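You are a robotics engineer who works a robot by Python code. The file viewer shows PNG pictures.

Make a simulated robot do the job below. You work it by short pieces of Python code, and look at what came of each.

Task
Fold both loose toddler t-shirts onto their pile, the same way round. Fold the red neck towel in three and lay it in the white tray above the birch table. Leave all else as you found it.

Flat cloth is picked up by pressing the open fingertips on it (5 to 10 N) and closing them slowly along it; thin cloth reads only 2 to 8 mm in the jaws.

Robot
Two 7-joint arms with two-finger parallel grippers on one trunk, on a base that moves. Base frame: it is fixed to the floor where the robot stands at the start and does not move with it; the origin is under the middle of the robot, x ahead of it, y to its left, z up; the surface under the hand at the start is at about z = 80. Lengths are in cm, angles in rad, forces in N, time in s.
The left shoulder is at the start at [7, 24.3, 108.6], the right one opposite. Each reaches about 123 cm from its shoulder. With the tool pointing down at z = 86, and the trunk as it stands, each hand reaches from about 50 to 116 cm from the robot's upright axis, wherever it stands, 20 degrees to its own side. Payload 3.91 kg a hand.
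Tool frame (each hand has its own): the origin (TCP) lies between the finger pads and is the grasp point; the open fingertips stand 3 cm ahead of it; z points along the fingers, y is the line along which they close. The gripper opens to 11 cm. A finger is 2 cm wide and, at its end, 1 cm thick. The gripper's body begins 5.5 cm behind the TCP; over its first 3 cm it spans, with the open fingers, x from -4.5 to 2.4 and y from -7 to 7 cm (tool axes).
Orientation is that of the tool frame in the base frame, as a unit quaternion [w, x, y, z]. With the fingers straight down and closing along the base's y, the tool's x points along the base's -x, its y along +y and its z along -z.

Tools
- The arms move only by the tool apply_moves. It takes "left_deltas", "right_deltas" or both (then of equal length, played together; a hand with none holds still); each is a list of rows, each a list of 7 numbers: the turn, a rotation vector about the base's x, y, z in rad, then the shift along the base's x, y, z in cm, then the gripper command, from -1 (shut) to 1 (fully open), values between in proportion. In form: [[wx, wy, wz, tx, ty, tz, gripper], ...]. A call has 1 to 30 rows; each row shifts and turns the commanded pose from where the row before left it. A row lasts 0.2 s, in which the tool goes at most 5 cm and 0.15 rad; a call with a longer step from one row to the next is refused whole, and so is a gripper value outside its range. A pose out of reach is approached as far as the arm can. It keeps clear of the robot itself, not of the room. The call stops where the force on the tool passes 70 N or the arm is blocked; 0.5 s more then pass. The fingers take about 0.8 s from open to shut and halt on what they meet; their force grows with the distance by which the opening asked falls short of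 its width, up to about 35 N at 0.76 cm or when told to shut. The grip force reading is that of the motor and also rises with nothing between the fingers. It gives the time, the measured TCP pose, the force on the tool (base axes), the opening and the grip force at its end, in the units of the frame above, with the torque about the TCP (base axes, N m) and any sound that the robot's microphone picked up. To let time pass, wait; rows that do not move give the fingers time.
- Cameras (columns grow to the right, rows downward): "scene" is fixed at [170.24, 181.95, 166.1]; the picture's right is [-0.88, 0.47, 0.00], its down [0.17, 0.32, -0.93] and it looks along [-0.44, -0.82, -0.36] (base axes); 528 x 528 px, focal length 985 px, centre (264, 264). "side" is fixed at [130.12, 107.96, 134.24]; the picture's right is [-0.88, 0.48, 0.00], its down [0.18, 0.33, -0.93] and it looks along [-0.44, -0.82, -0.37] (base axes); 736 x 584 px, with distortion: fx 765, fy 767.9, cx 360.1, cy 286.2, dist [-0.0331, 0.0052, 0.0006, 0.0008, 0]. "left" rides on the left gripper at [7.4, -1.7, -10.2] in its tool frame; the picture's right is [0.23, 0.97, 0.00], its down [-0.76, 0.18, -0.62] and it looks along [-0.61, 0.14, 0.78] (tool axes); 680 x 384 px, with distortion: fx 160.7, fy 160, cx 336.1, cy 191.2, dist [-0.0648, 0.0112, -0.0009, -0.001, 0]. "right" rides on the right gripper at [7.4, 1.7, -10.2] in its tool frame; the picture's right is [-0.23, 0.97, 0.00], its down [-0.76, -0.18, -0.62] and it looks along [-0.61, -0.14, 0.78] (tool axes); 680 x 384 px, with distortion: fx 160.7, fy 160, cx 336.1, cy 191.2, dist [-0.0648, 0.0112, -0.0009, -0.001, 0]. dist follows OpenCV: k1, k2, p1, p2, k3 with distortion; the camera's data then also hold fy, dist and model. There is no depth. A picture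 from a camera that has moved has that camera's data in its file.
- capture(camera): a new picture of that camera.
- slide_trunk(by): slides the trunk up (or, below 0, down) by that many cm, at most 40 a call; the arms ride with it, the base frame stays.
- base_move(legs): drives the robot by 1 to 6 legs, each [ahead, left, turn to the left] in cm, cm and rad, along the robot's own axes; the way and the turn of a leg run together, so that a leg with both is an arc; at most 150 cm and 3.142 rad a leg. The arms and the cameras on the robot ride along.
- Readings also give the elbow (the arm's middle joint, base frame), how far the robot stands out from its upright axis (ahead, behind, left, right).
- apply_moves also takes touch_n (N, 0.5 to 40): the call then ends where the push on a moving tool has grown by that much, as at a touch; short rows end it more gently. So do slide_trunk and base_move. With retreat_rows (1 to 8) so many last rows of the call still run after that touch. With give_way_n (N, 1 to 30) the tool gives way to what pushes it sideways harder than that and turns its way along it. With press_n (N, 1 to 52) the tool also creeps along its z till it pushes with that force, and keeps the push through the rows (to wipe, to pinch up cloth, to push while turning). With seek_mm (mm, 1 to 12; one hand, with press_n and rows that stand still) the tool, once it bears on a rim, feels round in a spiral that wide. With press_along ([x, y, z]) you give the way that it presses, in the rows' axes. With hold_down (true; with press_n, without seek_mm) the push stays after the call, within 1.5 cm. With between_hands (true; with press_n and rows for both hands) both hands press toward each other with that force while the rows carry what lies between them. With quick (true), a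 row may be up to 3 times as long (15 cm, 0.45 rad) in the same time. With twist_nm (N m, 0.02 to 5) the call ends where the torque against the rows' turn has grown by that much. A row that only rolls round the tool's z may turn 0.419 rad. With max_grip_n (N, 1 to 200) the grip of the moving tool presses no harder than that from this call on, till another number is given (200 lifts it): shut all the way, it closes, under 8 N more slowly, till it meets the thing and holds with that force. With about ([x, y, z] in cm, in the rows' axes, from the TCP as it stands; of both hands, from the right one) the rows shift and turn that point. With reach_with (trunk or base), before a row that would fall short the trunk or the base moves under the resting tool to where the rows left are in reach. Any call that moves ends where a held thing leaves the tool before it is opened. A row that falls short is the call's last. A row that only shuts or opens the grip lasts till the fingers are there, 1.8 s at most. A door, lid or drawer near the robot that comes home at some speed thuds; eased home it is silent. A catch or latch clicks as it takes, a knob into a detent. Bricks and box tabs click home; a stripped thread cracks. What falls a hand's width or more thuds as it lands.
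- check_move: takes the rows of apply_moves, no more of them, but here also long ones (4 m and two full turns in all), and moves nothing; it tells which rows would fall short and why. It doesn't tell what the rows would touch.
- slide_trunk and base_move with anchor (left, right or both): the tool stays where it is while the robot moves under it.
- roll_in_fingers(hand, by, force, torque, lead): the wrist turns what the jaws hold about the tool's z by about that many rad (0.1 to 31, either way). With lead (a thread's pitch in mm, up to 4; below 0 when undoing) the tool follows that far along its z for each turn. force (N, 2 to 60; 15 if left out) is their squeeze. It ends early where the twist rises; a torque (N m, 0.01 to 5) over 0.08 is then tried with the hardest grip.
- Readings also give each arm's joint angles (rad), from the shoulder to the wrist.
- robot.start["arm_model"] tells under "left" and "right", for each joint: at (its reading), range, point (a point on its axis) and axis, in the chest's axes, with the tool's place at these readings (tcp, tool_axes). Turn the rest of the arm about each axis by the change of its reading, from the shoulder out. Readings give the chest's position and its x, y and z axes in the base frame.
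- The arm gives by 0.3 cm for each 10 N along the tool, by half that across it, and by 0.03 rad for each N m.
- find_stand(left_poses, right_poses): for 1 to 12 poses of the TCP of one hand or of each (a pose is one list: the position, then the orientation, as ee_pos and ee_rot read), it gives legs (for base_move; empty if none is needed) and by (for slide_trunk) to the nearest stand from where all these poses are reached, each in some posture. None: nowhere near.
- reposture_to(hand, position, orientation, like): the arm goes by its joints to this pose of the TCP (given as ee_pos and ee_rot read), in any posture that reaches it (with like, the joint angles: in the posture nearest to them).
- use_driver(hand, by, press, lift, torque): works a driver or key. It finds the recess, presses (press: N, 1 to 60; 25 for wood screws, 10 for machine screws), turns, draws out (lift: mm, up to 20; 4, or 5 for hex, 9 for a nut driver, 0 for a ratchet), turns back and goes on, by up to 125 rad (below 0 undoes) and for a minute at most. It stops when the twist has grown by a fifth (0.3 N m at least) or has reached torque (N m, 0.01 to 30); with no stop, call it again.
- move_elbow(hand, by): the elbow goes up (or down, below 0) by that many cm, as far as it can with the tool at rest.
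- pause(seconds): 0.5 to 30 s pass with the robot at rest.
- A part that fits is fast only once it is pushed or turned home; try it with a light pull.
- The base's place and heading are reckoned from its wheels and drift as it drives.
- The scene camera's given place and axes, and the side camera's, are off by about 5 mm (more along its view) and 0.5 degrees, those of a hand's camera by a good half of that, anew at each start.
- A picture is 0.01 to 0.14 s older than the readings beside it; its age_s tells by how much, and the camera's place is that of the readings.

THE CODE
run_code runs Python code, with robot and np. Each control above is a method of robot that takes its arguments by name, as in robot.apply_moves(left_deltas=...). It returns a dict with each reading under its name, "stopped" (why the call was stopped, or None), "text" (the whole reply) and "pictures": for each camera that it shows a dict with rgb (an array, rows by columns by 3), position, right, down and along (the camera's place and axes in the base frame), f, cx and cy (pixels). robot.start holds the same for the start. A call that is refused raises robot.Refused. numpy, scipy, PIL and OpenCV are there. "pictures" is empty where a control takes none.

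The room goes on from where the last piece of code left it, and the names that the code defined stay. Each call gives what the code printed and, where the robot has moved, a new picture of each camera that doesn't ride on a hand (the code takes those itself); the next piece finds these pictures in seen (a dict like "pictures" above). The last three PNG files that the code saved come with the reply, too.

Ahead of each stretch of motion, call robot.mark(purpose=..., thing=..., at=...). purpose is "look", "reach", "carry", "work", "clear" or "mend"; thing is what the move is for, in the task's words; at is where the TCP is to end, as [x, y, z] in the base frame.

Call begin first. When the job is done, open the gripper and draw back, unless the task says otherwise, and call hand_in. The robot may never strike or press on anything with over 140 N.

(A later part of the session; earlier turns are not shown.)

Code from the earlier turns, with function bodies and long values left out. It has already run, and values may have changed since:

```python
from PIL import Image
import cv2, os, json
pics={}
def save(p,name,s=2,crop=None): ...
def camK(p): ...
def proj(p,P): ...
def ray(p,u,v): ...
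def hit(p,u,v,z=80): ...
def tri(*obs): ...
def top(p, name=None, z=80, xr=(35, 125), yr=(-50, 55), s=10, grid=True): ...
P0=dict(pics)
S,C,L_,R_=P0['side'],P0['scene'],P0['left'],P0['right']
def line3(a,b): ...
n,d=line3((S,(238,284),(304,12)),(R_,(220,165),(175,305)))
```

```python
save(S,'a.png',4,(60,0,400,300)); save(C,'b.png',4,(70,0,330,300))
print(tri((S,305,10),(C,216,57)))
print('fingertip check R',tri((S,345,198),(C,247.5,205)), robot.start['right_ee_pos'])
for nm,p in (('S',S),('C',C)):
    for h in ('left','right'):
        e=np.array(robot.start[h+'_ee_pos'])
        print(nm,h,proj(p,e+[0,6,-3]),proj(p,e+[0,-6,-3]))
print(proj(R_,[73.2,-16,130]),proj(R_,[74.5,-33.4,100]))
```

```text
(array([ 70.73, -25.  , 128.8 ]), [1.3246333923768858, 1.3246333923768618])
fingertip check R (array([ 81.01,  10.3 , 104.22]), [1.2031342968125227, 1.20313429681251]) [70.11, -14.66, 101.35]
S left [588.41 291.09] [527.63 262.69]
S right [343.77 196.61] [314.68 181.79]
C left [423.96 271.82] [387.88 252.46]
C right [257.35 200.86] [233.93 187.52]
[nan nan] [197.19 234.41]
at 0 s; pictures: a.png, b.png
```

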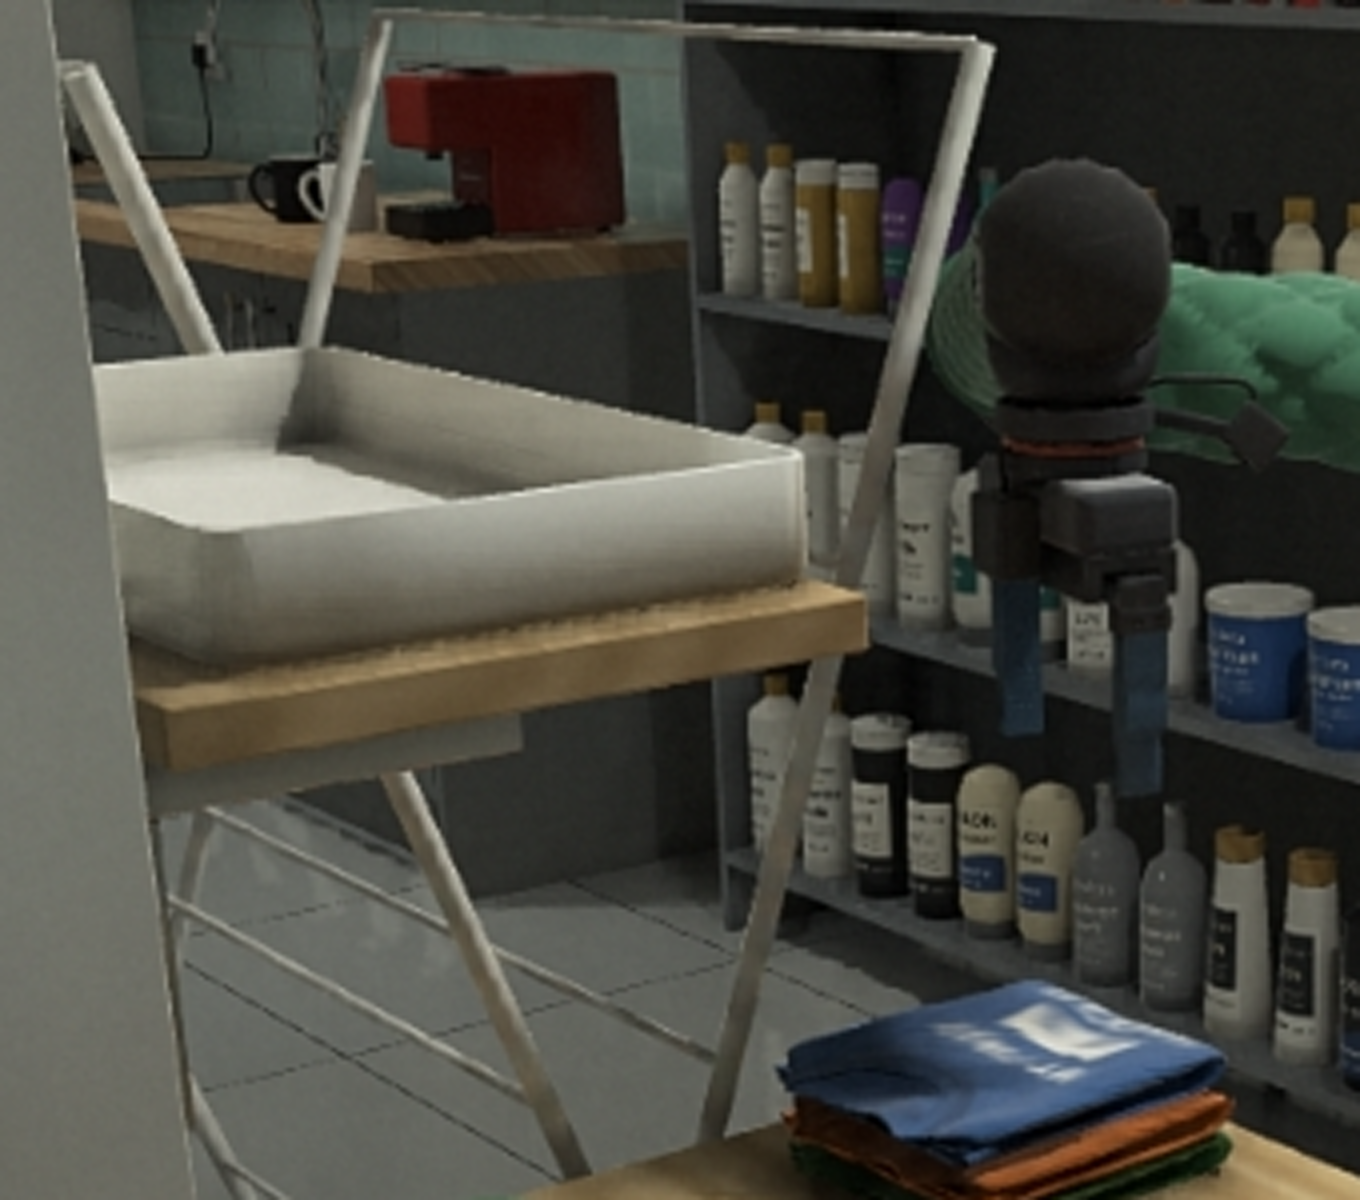

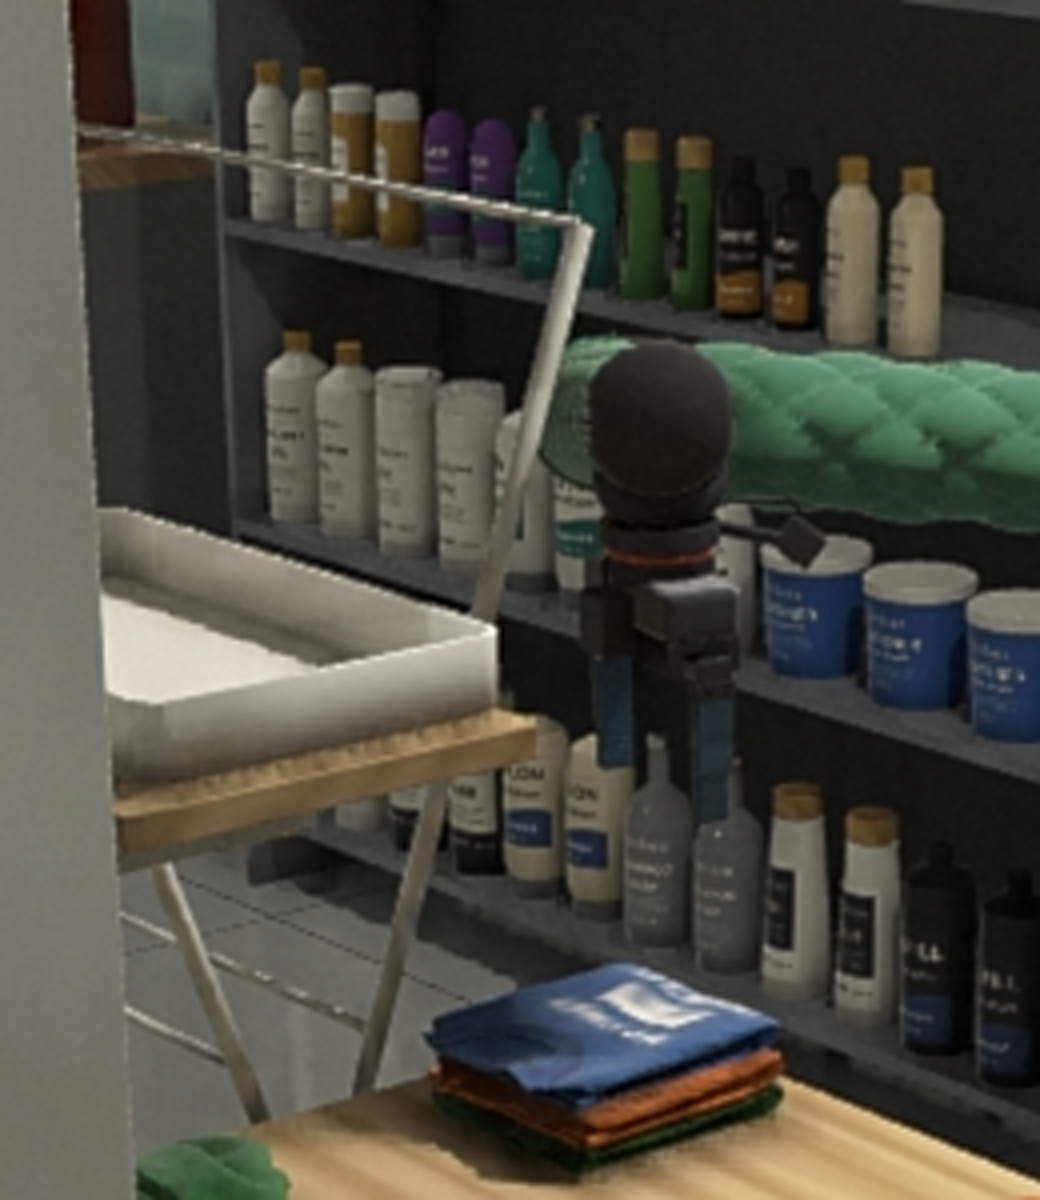

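```python
from scipy.spatial.transform import Rotation as Rot
from scipy.optimize import least_squares
def adj(p,d):
    q=dict(p);Rm=Rot.from_rotvec(d[:3]).as_matrix()
    for k in('right','down','along'): q[k]=Rm@p[k]
    q['position']=p['position']+d[3:]
    return q
eL=np.array(robot.start['left_ee_pos']);eR=np.array(robot.start['right_ee_pos'])
known=[(eL+[0,6,-3.2],{'S':(589,293.5),'C':(415.5,275)}),(eL+[0,-6,-3.2],{'S':(527.5,265),'C':(378.5,256)}),
 (eR+[0,6,-3.2],{'S':(345,197.5),'C':(247.7,204)}),(eR+[0,-6,-3.2],{'S':(315.5,182.5),'C':(224,190.5)})]
flat=[{'S':(653.5,402.5),'L':(419,61),'C':(467,354)},{'S':(579,379),'L':(348.5,78.5),'C':(418,338)},{'S':(446.5,320.5),'L':(180,81),'C':(329,299)},
 {'S':(293.5,348),'R':(447.5,174),'C':(210.7,318.5)},{'S':(514,474),'L':(375,204),'C':(362,393)},{'S':(520,433),'L':(362,181),'C':(368,371)},{'S':(348,342.5),'R':(467,138.5),'C':(250.5,314.5)},
 {'S':(220,471),'C':(170,391)}]
free=[{'S':(276.5,149),'C':(204.3,181.5)},{'S':(101,177),'C':(101,204.7)},{'S':(260,112.5),'C':(194,156.5)},{'S':(140,87),'C':(99,127)},{'S':(305,11),'C':(215.5,56)},{'S':(119,133),'C':(111,176)},
 {'S':(318.3,245.3),'R':(298.5,129),'C':(223,241)},{'S':(365.8,264.2),'R':(378,86.5),'C':(265,255.5)},{'S':(257.5,262),'R':(332,192),'C':(178,255)}]
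cams={'S':S,'C':C,'L':L_,'R':R_}
x0=np.r_[np.zeros(24),80,np.concatenate([hit(S,*o['S'])[:2] for o in flat]),np.concatenate([tri(*[(cams[k],*v) for k,v in o.items()])[0] for o in free])]
def res(x):
    cs={k:adj(cams[k],x[6*i:6*i+6]) for i,k in enumerate('SCLR')};r=[]
    for i,k in enumerate('SCLR'):
        f=1 if i<2 else .55
        r+=list(x[6*i:6*i+3]/(.007*f))+list(x[6*i+3:6*i+6]/(.5*f))
    r.append((x[24]-80)/1)
    for P,o in known:
        for k,v in o.items(): r+=list((proj(cs[k],P)-v)/1.2)
    for i,o in enumerate(flat):
        for k,v in o.items(): r+=list((proj(cs[k],[*x[25+2*i:27+2*i],x[24]])-v)/1)
    b=25+2*len(flat)
    for i,o in enumerate(free):
        for k,v in o.items(): r+=list((proj(cs[k],x[b+3*i:b+3*i+3])-v)/1)
    return np.array(r)
sol=least_squares(res,x0,loss='soft_l1');x=sol.x
print(np.sqrt(np.mean(sol.fun**2)),x[24]);print((x[:24].reshape(4,6)*[57.3,57.3,57.3,1,1,1]))
print(x[25:25+2*len(flat)].reshape(-1,2));print(x[25+2*len(flat):].reshape(-1,3))
CAL={'side':x[:6].copy(),'scene':x[6:12].copy()}
# hand camera corrections kept in the camera's own axes
def camR(p): return np.array([p['right'],p['down'],p['along']]).T
HC={'left':np.r_[camR(L_).T@x[12:15],camR(L_).T@x[15:18]],'right':np.r_[camR(R_).T@x[18:21],camR(R_).T@x[21:24]]}
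def fix(p,c):
    if c in CAL: return adj(p,CAL[c])
    M=camR(p);return adj(p,np.r_[M@HC[c][:3],M@HC[c][3:]])
def cap(c): return fix(robot.capture(camera=c)['pictures'][c],c)
S,C,L_,R_=[fix(P0[c],c) for c in('side','scene','left','right')]
print('far-left table corner',hit(C,231,466),'near right',hit(R_,268,111))
```

```text
0.7495843020954176 79.99011223056611
[[ 0.22  0.41  0.16  0.19  0.17 -0.01]
 [ 0.05  0.4  -0.51  0.04 -0.49 -0.09]
 [ 0.04 -0.01 -0.02  0.35  0.16 -0.63]
 [-0.12  0.09  0.17 -0.08 -0.18 -0.09]]
[[ 49.81  46.17]
 [ 54.55  36.51]
 [ 60.23  10.46]
 [ 87.84   7.99]
 [ 78.01  50.48]
 [ 72.04  44.21]
 [ 79.45  10.37]
 [108.58  33.75]]
[[ 94.96  21.16 114.61]
 [116.84  25.67 114.55]
 [ 95.7   18.1  118.68]
 [103.18 -12.98 118.61]
 [ 67.54 -30.02 128.45]
 [114.05  23.47 118.63]
 [ 69.51 -20.99  85.24]
 [ 66.11  -7.84  85.19]
 [ 83.28 -18.84  84.82]]
far-left table corner [109.89  61.12  80.  ] near right [ 65.99 -26.61  80.  ]
at 0 s; pictures: none, as the robot has not moved
```

```python
TH=np.radians(12.55); RT=Rot.from_euler('z',TH)
def W(u,v,z): return RT.apply([u,v,z])
def T(p): return RT.inv().apply(np.asarray(p,float))
RD=Rot.from_matrix(np.diag([-1.,1,-1]))
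def ori(yaw=0,lu=0,lv=0):
    # yaw about the vertical first, then the body leans toward +u (lu) / +v (lv), degrees, table axes
    return RT*Rot.from_rotvec(np.radians([-lv,lu,0]))*Rot.from_euler('z',yaw,degrees=True)*RD
def q2R(q): return Rot.from_quat([q[1],q[2],q[3],q[0]])
def R2q(R): q=R.as_quat();return [q[3],q[0],q[1],q[2]]
ST=dict(robot.start); GR={'left':11.,'right':11.}
def tip(h,r=None):
    r=r or ST; return T(np.array(r[h+'_ee_pos'])+q2R(r[h+'_ee_rot']).apply([0,0,3]))
def curR(h): return q2R(ST[h+'_ee_rot'])
def show(r=None):
    r=r or ST
    print('t',r['clock'],'stopped',r['stopped'])
    for h in('left','right'):
        print(' ',h,'tip',tip(h,r),'w',r[h+'_grip_width'],'ff',r[h+'_finger_force'],'F',T(r[h+'_contact_force']),'elb',T(r[h+'_elbow']),'q',np.array(r[h+'_joint angles']))
def upd(r):
    global ST; ST=dict(ST);ST.update(r);return r
from scipy.interpolate import PchipInterpolator
from scipy.spatial.transform import Slerp
def plan(left=None,right=None,v=4.0,w=0.12,n=None,ease=True):
    # waypoints: (tip in table axes, Rot or None, opening or None); both hands have equally many
    hs={h:wp for h,wp in(('left',left),('right',right)) if wp}; D={}
    for h,wp in hs.items():
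        P=[tip(h)];Rs=[curR(h)];G=[GR[h]]
        for p,R,g in wp:
            P.append(P[-1] if p is None else np.array(p,float));Rs.append(Rs[-1] if R is None else R);G.append(G[-1] if g is None else g)
        D[h]=(np.array(P),Rot.concatenate(Rs),np.array(G,float))
    m=len(next(iter(hs.values())));dur=np.zeros(m)
    for P,Rs,G in D.values():
        for i in range(m):
            a=(Rs[i+1]*Rs[i].inv()).magnitude()
            dur[i]=max(dur[i],(np.linalg.norm(P[i+1]-P[i]))/v,a/w,abs(G[i+1]-G[i])/3,.5)
    t=np.r_[0,np.cumsum(dur)];N=n or int(np.ceil(t[-1]))+(1 if ease else 0)
    while True:
        k=np.ones(N)
        if ease and N>3: k[0]=.55;k[-1]=.45
        s=np.r_[0,np.cumsum(k)];s=np.clip(s/s[-1]*t[-1],0,t[-1]);out={};ok=True
        for h,(P,Rs,G) in D.items():
            p=PchipInterpolator(t,P)(s) if m>1 else np.array([np.interp(s,t,P[:,j]) for j in range(3)]).T
            R=Slerp(t,Rs)(s);g=np.interp(s,t,G)
            tcp=RT.apply(p)-R.apply([0,0,3]);dp=np.diff(tcp,axis=0);dr=(R[1:]*R[:-1].inv()).as_rotvec()
            if np.linalg.norm(dp,axis=1).max()>4.95 or np.linalg.norm(dr,axis=1).max()>.149: ok=False
            out[h+'_deltas']=np.c_[dr,dp,np.clip(g[1:]/5.5-1,-1,1)].tolist()
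        if ok: return out
        N+=1
def play(rows,quiet=False,**kw):
    N=len(next(iter(rows.values())));k=int(np.ceil(N/30));b=np.linspace(0,N,k+1).astype(int)
    for i in range(k):
        part={a:r[b[i]:b[i+1]] for a,r in rows.items()}
        r=upd(robot.apply_moves(**part,**kw))
        for a,x_ in part.items(): GR[a[:-7]]=(x_[-1][6]+1)*5.5
        if r['stopped']: break
    if not quiet: show()
    return r
def go(left=None,right=None,v=4.0,w=0.12,n=None,ease=True,**kw): return play(plan(left,right,v,w,n,ease),**kw)
def chk(rows):
    N=len(next(iter(rows.values())))
    if N>30:
        k=int(np.ceil(N/30));o={}
        for a,r in rows.items():
            r=np.array(r);o[a]=[]
            for i in range(0,N,k):
                R=Rot.identity()
                for x_ in r[i:i+k]: R=Rot.from_rotvec(x_[:3])*R
                o[a].append([*R.as_rotvec(),*r[i:i+k,3:6].sum(0),r[i:i+k][-1,6]])
        rows=o
    print(N,'rows:',robot.check_move(**rows)['text'])
def mark(purpose,thing,tp,R=None):
    R=R or ori(); robot.mark(purpose=purpose,thing=thing,at=[round(float(a),1) for a in W(*tp)-R.apply([0,0,3])])
def topT(p,name=None,z=80,ur=(52,126),vr=(-45,40),s=12,grid=True):
    q=dict(p)
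    for k in('position','right','down','along'): q[k]=T(p[k])
    return top(q,name,z,ur,vr,s,grid)
def hT(p,u,v,z=80): return T(hit(p,u,v,z))
def pT(p,P): return proj(p,RT.apply(np.asarray(P,float)))
topT(S,'a.png',z=80.2)
show()
rows=plan(left=[((86,28.2,83),ori(),4),((86,28,80),None,0),((86,17,88),ori(0,0,-20),0),((86,9,82),ori(0,0,-38),0)],right=[((63,21,83),ori(),3.4),((63,21,80),None,0),((63,18,83),ori(0,0,-20),0),((63,15,82),ori(0,0,-38),0)])
chk(rows)
```

```text
t 0.0 stopped None
  left tip [67.1  21.86 96.81] w 11.01 ff 0.1 F [0. 0. 0.] elb [ 43.7   66.08 112.  ] q [ 1.72  1.23 -1.51  2.17  1.72 -1.71  0.96]
  right tip [ 65.25 -29.55  98.35] w 11.01 ff 0.1 F [0. 0. 0.] elb [ 34.38 -68.3  110.8 ] q [ 1.61  0.77 -1.37  1.96 -1.47  1.76 -1.93]
30 rows: every row is in reach
at 0 s; pictures: scene, side, a.png
```

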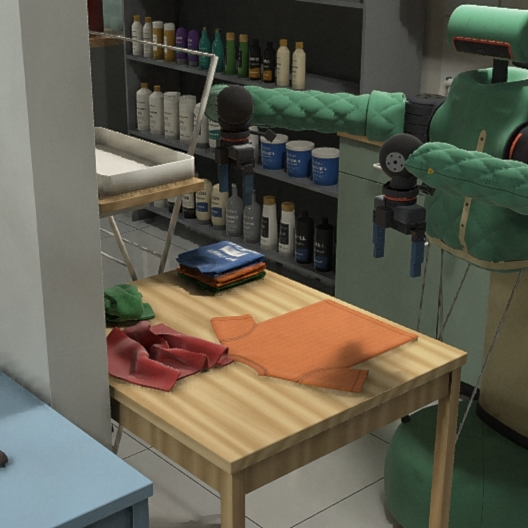

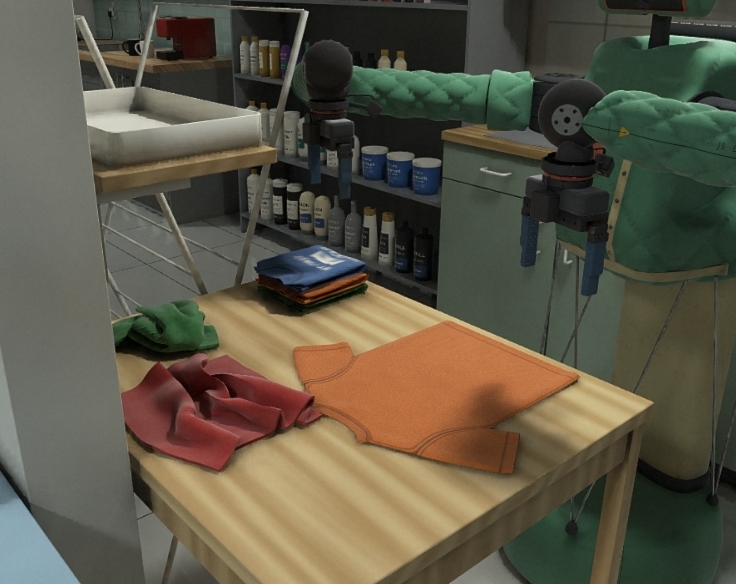

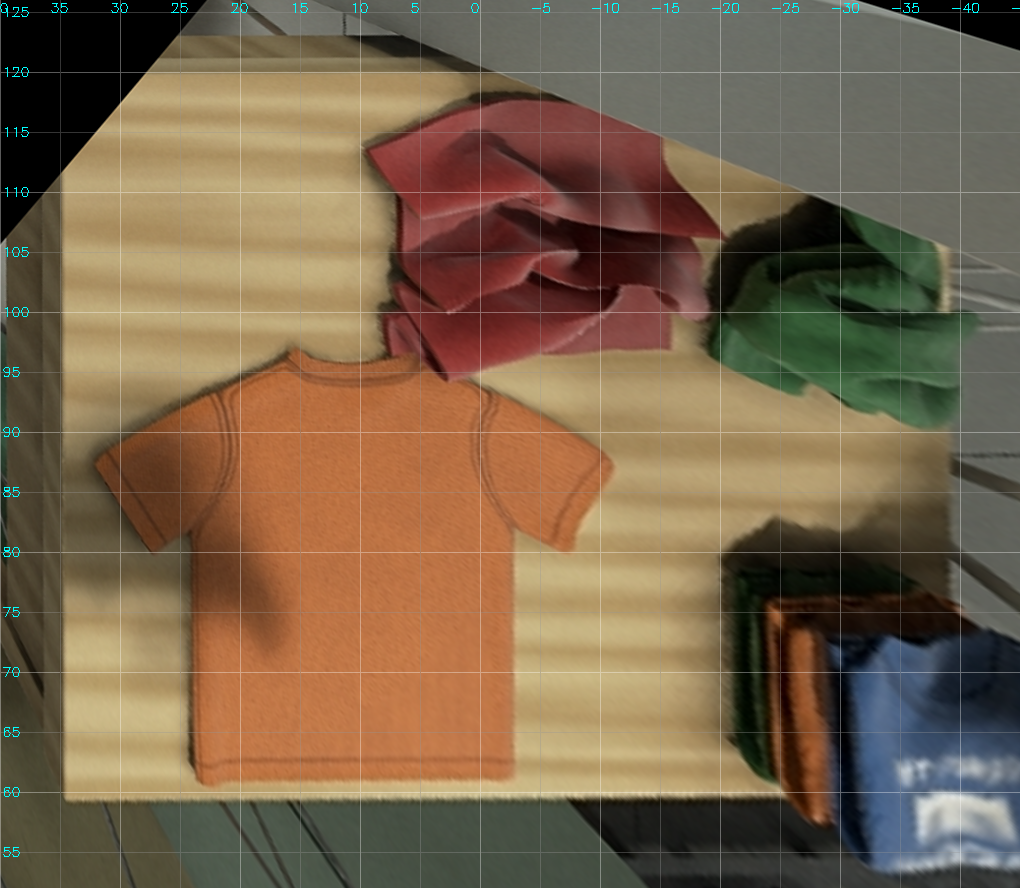

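```python
def hitv(p,u,v,V):
    d=T(ray(p,u,v));o=T(p['position']);return o+d*(V-o[1])/d[1]
print('pole',hitv(S,305,11,-44),hitv(S,275,137,-44),hitv(S,238,284,-44),'other',hitv(S,80,18,-44),hitv(S,204,293,-44))
mark('reach','orange t-shirt, left sleeve and hem corner',(85.8,28,83))
go(left=[((80,26,92),ori(-4),7),((85.8,28,83),ori(),4.2)],right=[((63.5,3,95),ori(-4),7),((63,21.2,83),ori(),3.6)])
l=cap('left');r=cap('right')
a=topT(l,z=80.3,ur=(74,98),vr=(16,40),s=25);b=topT(r,z=80.3,ur=(54,78),vr=(9,33),s=25)
Image.fromarray(np.hstack([a,b])).save('a.png');save(l,'l.png');save(r,'r.png')
```

```text
pole [ 59.37 -44.   128.45] [ 67.04 -44.   105.79] [ 77.   -44.    78.09] other [102.56 -44.   128.43] [ 84.62 -44.    78.19]
t 4.4 stopped None
  left tip [85.71 27.81 83.16] w 4.11 ff 0.0 F [ 0.2  -0.04 -0.1 ] elb [ 48.49  62.25 108.2 ] q [ 1.55  1.12 -1.59  1.74  1.55 -1.52  0.84]
  right tip [62.87 21.13 83.14] w 3.57 ff 0.0 F [-0.02 -0.1  -0.1 ] elb [ 55.53 -28.96 105.  ] q [ 1.5  -0.08 -1.56  1.66 -1.65  1.59 -1.62]
at 4 s; pictures: scene, side, a.png, l.png, r.png
```

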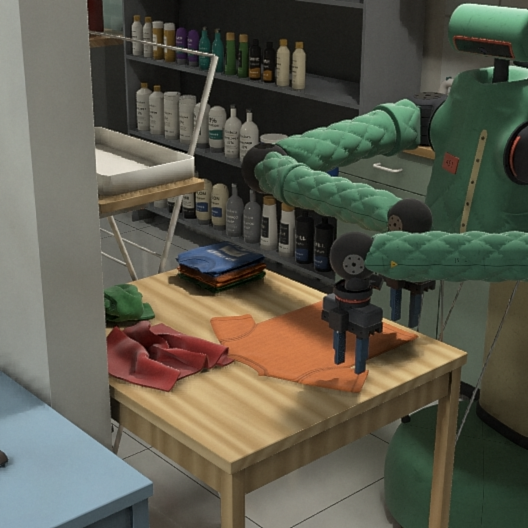

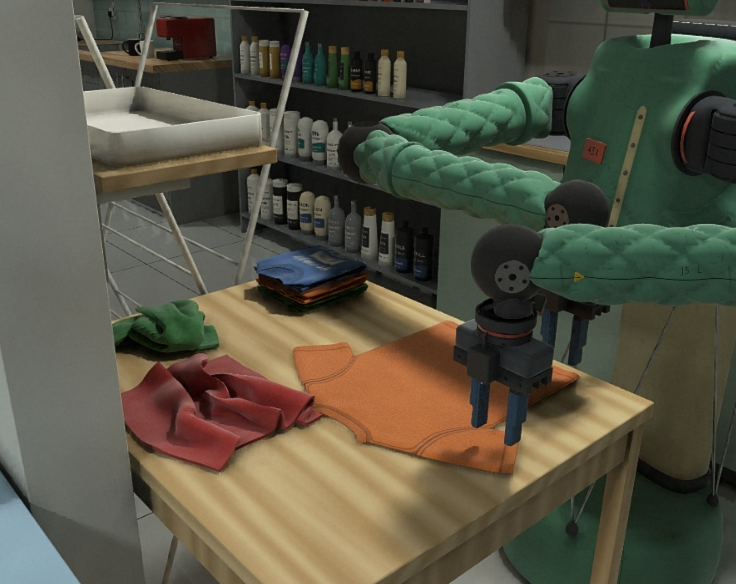

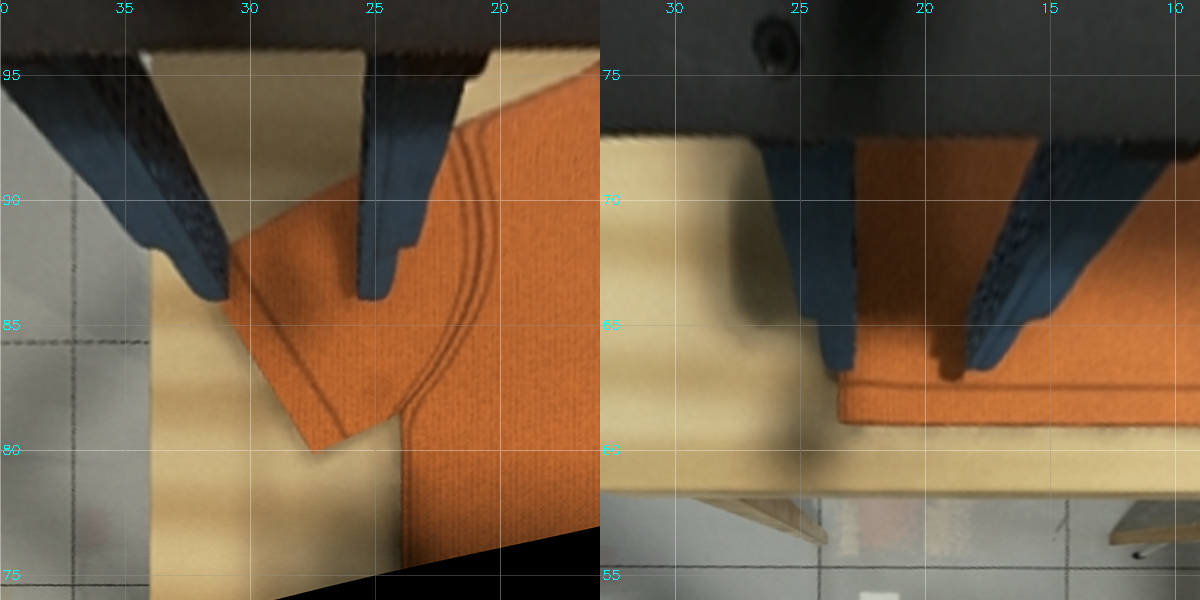

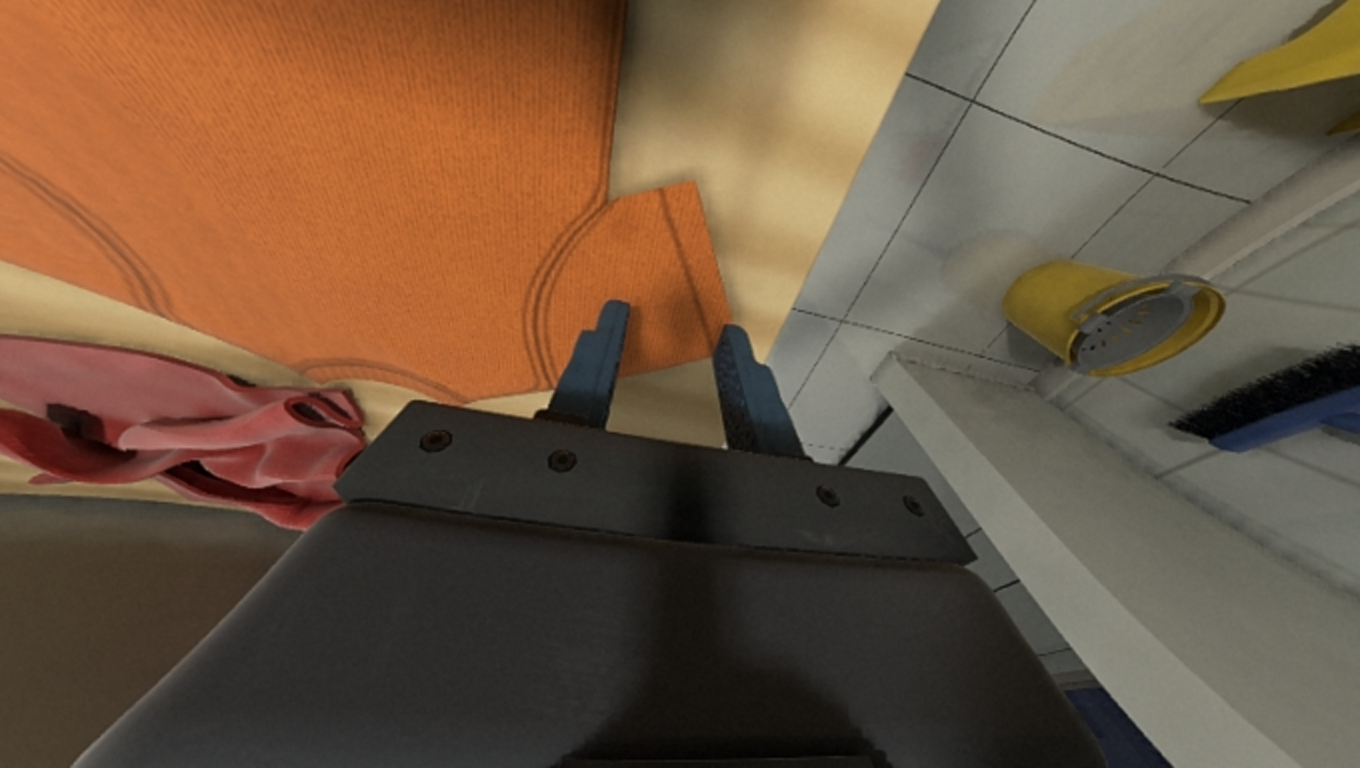

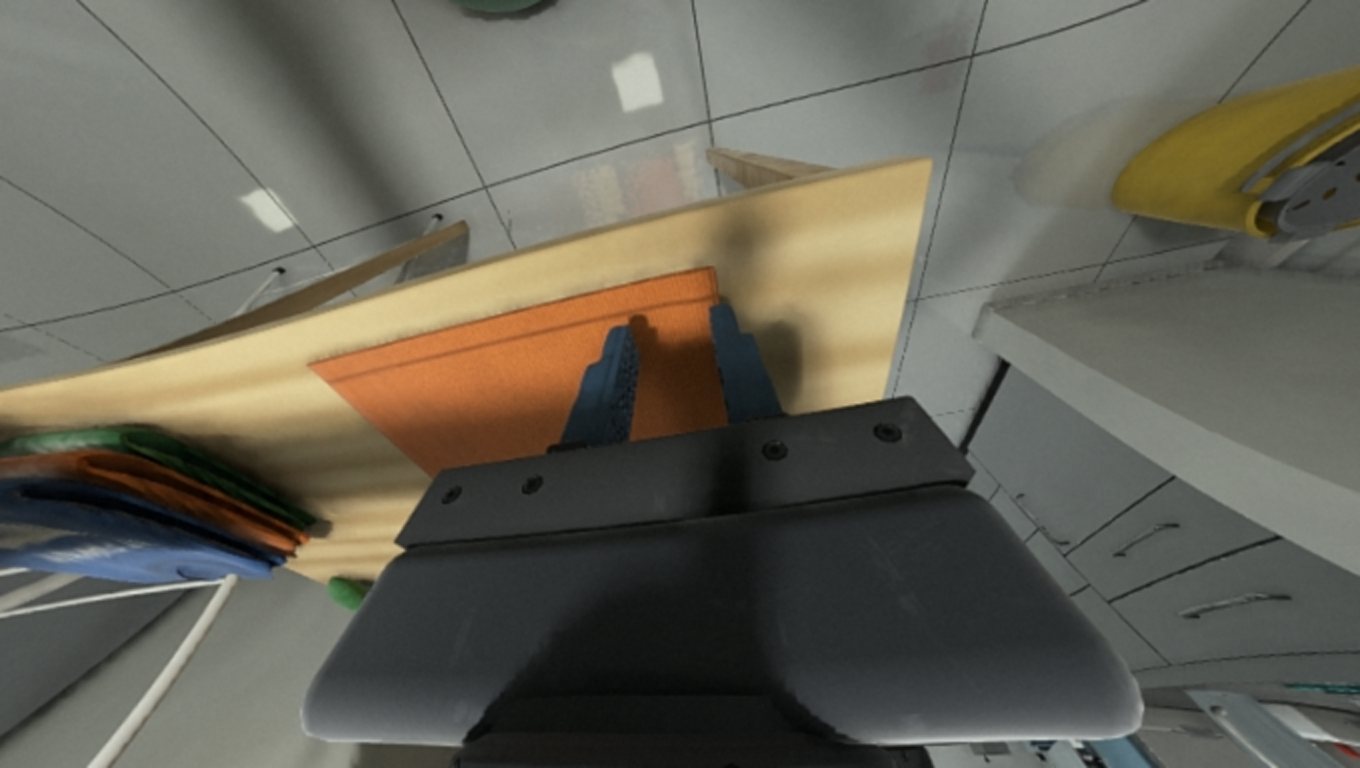

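```python
mark('reach','orange t-shirt, left sleeve and hem corner',(85.8,27.9,80.2))
go(left=[((85.8,27.9,80.9),ori(),None)],right=[((62.9,21.0,80.9),ori(),None)],n=3)
def still(hs,n): return {h+'_deltas':[[0,0,0,0,0,0,GR[h]/5.5-1]]*n for h in hs}
r=play(still(['left','right'],4),press_n=7)
print(r['text'])
```

```text
t 5.5 stopped None
  left tip [85.75 27.96 80.88] w 4.11 ff 0.0 F [ 0.02  0.1  -0.2 ] elb [ 48.66  62.11 107.5 ] q [ 1.52  1.12 -1.6   1.74  1.52 -1.5   0.84]
  right tip [62.87 20.96 80.86] w 3.57 ff 0.0 F [ 0.43  0.11 -0.2 ] elb [ 55.44 -28.94 104.  ] q [ 1.48 -0.08 -1.58  1.66 -1.67  1.57 -1.63]
t 6.6 stopped None
  left tip [85.77 27.94 80.21] w 4.11 ff 0.0 F [2.18 0.13 7.  ] elb [ 48.76  62.09 107.2 ] q [ 1.51  1.11 -1.6   1.74  1.52 -1.49  0.84]
  right tip [62.89 20.98 80.14] w 3.57 ff 0.0 F [0.41 0.01 6.5 ] elb [ 55.34 -28.92 103.6 ] q [ 1.47 -0.08 -1.59  1.65 -1.68  1.56 -1.63]
clock: 6.6
left_ee_pos: [77.65, 45.89, 83.21]
left_ee_rot: [0.001, -0.11, 0.994, 0.003]
left_contact_force: [2.1, 0.6, 7.0]
left_mean force: [0.44, 0.22, 1.44]
left_ft_torque: [0.0, -0.02, 0.0]
left_grip_width: 4.11
left_finger_force: 0.0
left_joint angles: [1.511, 1.115, -1.6, 1.735, 1.517, -1.492, 0.841]
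left_elbow: [34.1, 71.2, 107.2]
right_ee_pos: [56.83, 34.16, 83.14]
right_ee_rot: [-0.001, -0.111, 0.994, -0.002]
right_contact_force: [0.4, 0.1, 6.5]
right_mean force: [-0.05, 0.24, 1.0]
right_ft_torque: [-0.1, -0.03, 0.01]
right_grip_width: 3.57
right_finger_force: 0.0
right_joint angles: [1.473, -0.082, -1.593, 1.649, -1.677, 1.564, -1.63]
right_elbow: [60.3, -16.2, 103.6]
left joints allow a turn about the tool's z of: [3.84, -2.094]
right joints allow a turn about the tool's z of: [4.712, -1.222]
trunk travel left (down, up): [-53.1, 40.9]
robot x, y, heading: [-0.34, 0.13, 0.001]
stands out: [83.0, 27.0, 80.0, 31.0]
chest position: [0.97, 0.54, 108.84]
chest axes: [[1.0, -0.0002, -0.0089], [0.0001, 1.0, -0.005], [0.0089, 0.005, 0.9999]]
at 7 s; pictures: scene, side
```

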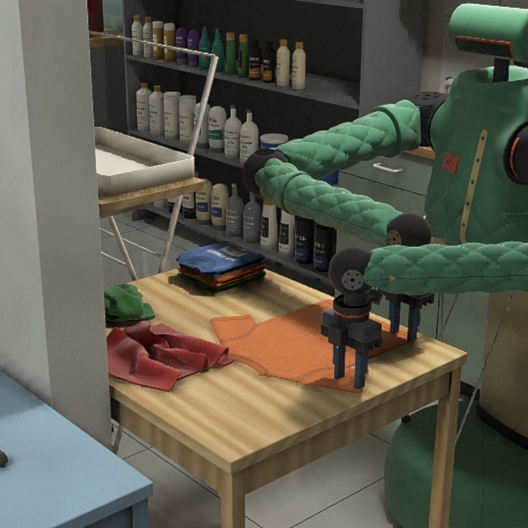

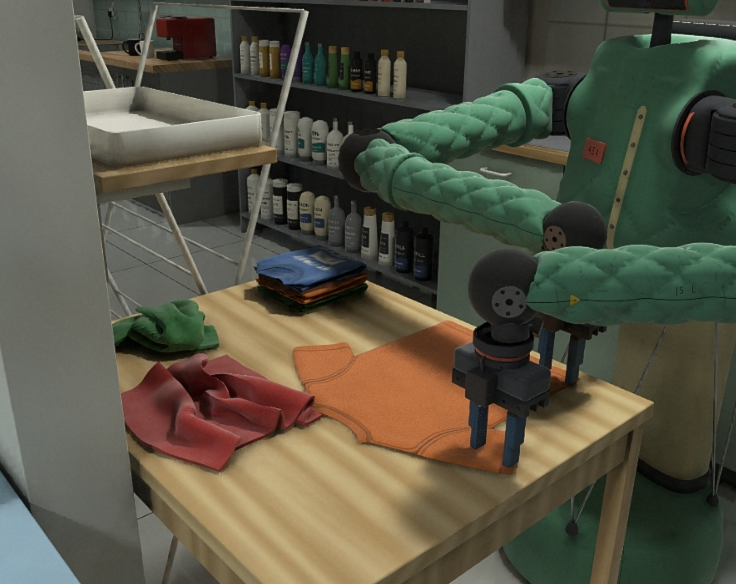

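```python
def pinch(sh,n=8,f=7,tail=2):
    # sh: hand -> total shift (table axes) while the fingers close
    rows={}
    for h,d in sh.items():
        d=RT.apply(np.array(d,float))/n
        rows[h+'_deltas']=[[0,0,0,*d,(GR[h]*(1-(i+1)/n))/5.5-1] for i in range(n)]+[[0,0,0,0,0,0,-1]]*tail
    return play(rows,press_n=f)
mark('reach','orange t-shirt, left sleeve and hem corner',(85.8,26.1,80.2))
pinch({'left':(0,-1.8,0),'right':(0,-1.5,0)})
def hands(s=4,crop=(230,90,450,260)):
    l=cap('left');r=cap('right')
    f=lambda p:cv2.resize(p['rgb'][crop[1]:crop[3],crop[0]:crop[2]],None,fx=s,fy=s,interpolation=cv2.INTER_CUBIC)
    Image.fromarray(np.hstack([f(l),f(r)])).save('h.png');return l,r
l,r=hands()
s=cap('side');save(s,'s.png',4,(380,300,640,500))
```

```text
t 8.9 stopped None
  left tip [85.8  26.22 80.22] w 0.3 ff 34.6 F [0.07 2.14 7.4 ] elb [ 49.68  61.17 107.  ] q [ 1.51  1.09 -1.59  1.73  1.52 -1.5   0.87]
  right tip [62.9  19.57 80.15] w 0.39 ff 12.9 F [0.73 1.89 7.1 ] elb [ 55.23 -30.33 103.6 ] q [ 1.47 -0.06 -1.59  1.67 -1.68  1.56 -1.63]
at 9 s; pictures: scene, side, h.png, s.png
```

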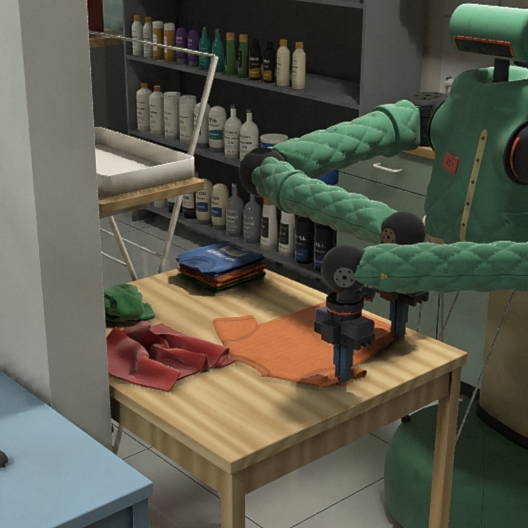

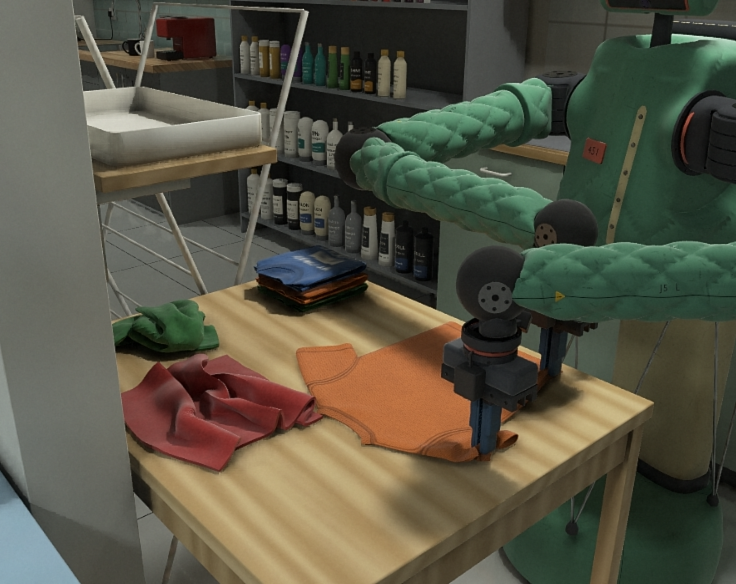

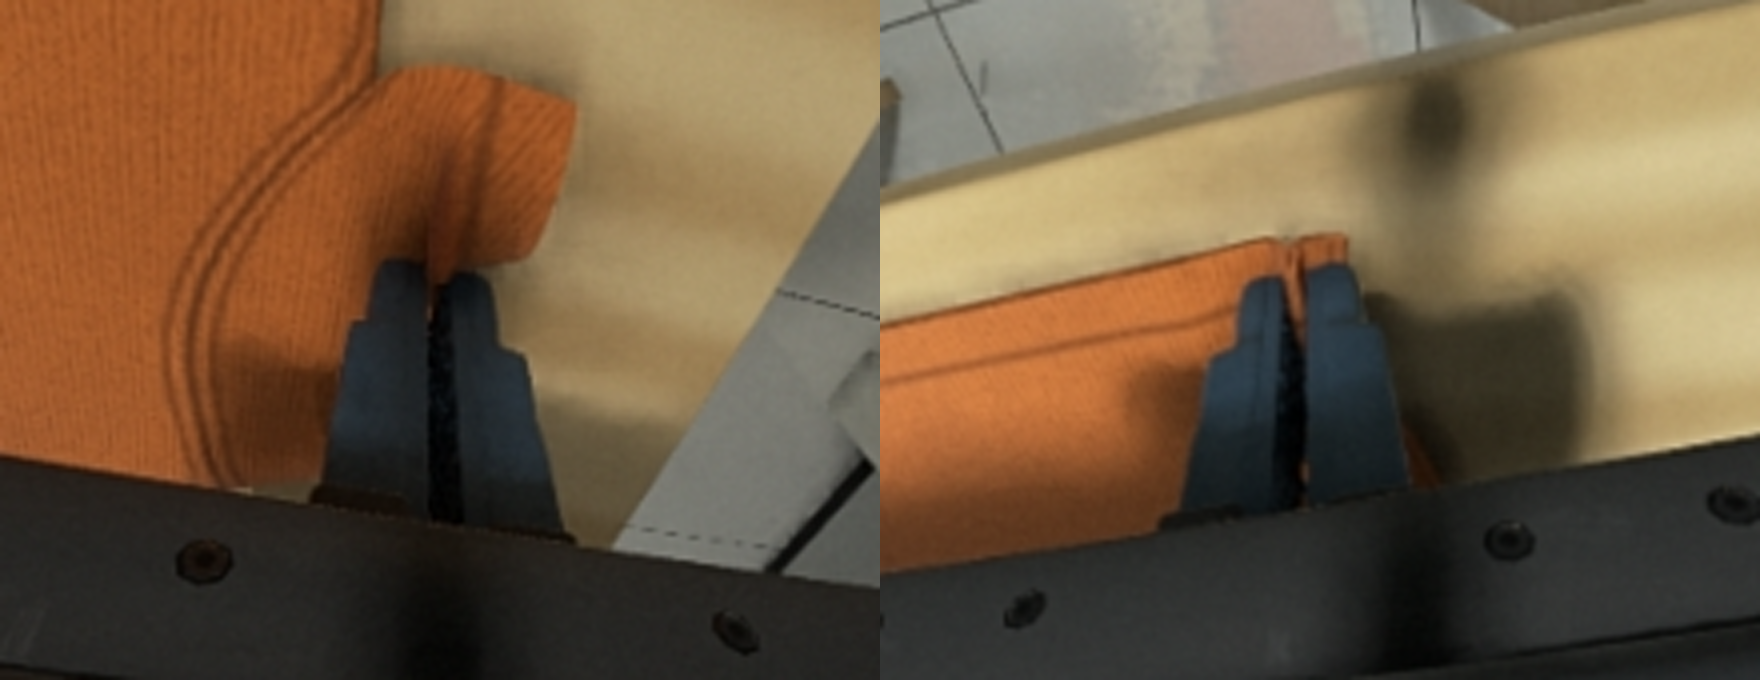

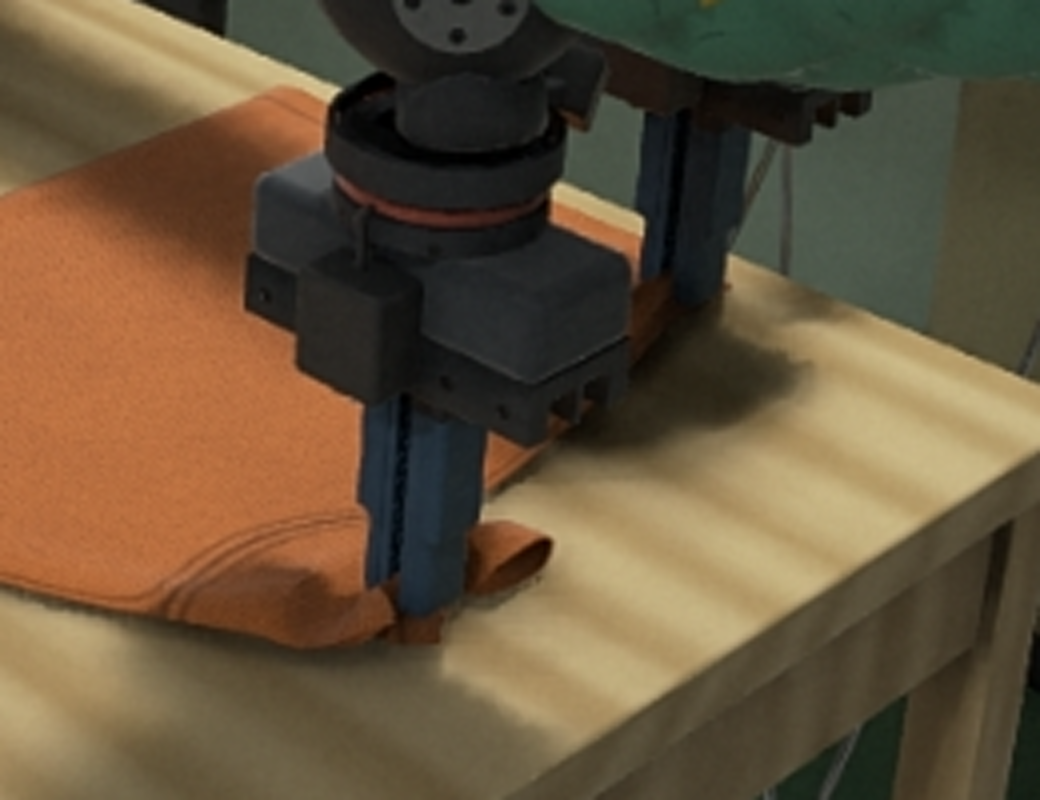

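```python
def arc(p0,p1,h,R0,R1,k=6):
    p0=np.array(p0,float);p1=np.array(p1,float);sl=Slerp([0,1],Rot.concatenate([R0,R1]));o=[]
    for i in range(1,k+1):
        a=np.pi*i/k;f=.6*(1-np.cos(a))/2+.4*i/k
        o.append((p0+(p1-p0)*f+[0,0,h*np.sin(a)],sl(i/k),None))
    return o
mark('work','orange t-shirt, fold the left side in',(85.8,10.2,81.6),ori(0,0,-36))
go(left=arc(tip('left'),(85.8,10.2,81.6),6,ori(),ori(0,0,-36)),right=arc(tip('right'),(62.9,16.0,81.3),1.4,ori(),ori(0,0,-36)),v=2.2)
l,r=hands(3,(190,60,490,280))
s=cap('side');save(s,'s.png',4,(280,280,620,500));topT(s,'a.png',z=80.6,ur=(55,102),vr=(-15,36),s=16)
```

```text
t 11.6 stopped None
  left tip [85.78 10.18 81.43] w 0.3 ff 34.6 F [0.02 0.1  0.  ] elb [ 62.97  39.87 114.9 ] q [ 1.74  0.61 -1.97  1.62  1.45 -1.84  1.18]
  right tip [62.89 15.96 81.04] w 0.36 ff 12.8 F [0.24 0.15 1.1 ] elb [ 49.35 -44.79  92.1 ] q [ 1.25  0.23 -1.41  1.89 -1.74  1.13 -1.77]
at 12 s; pictures: scene, side, h.png, s.png, a.png
```

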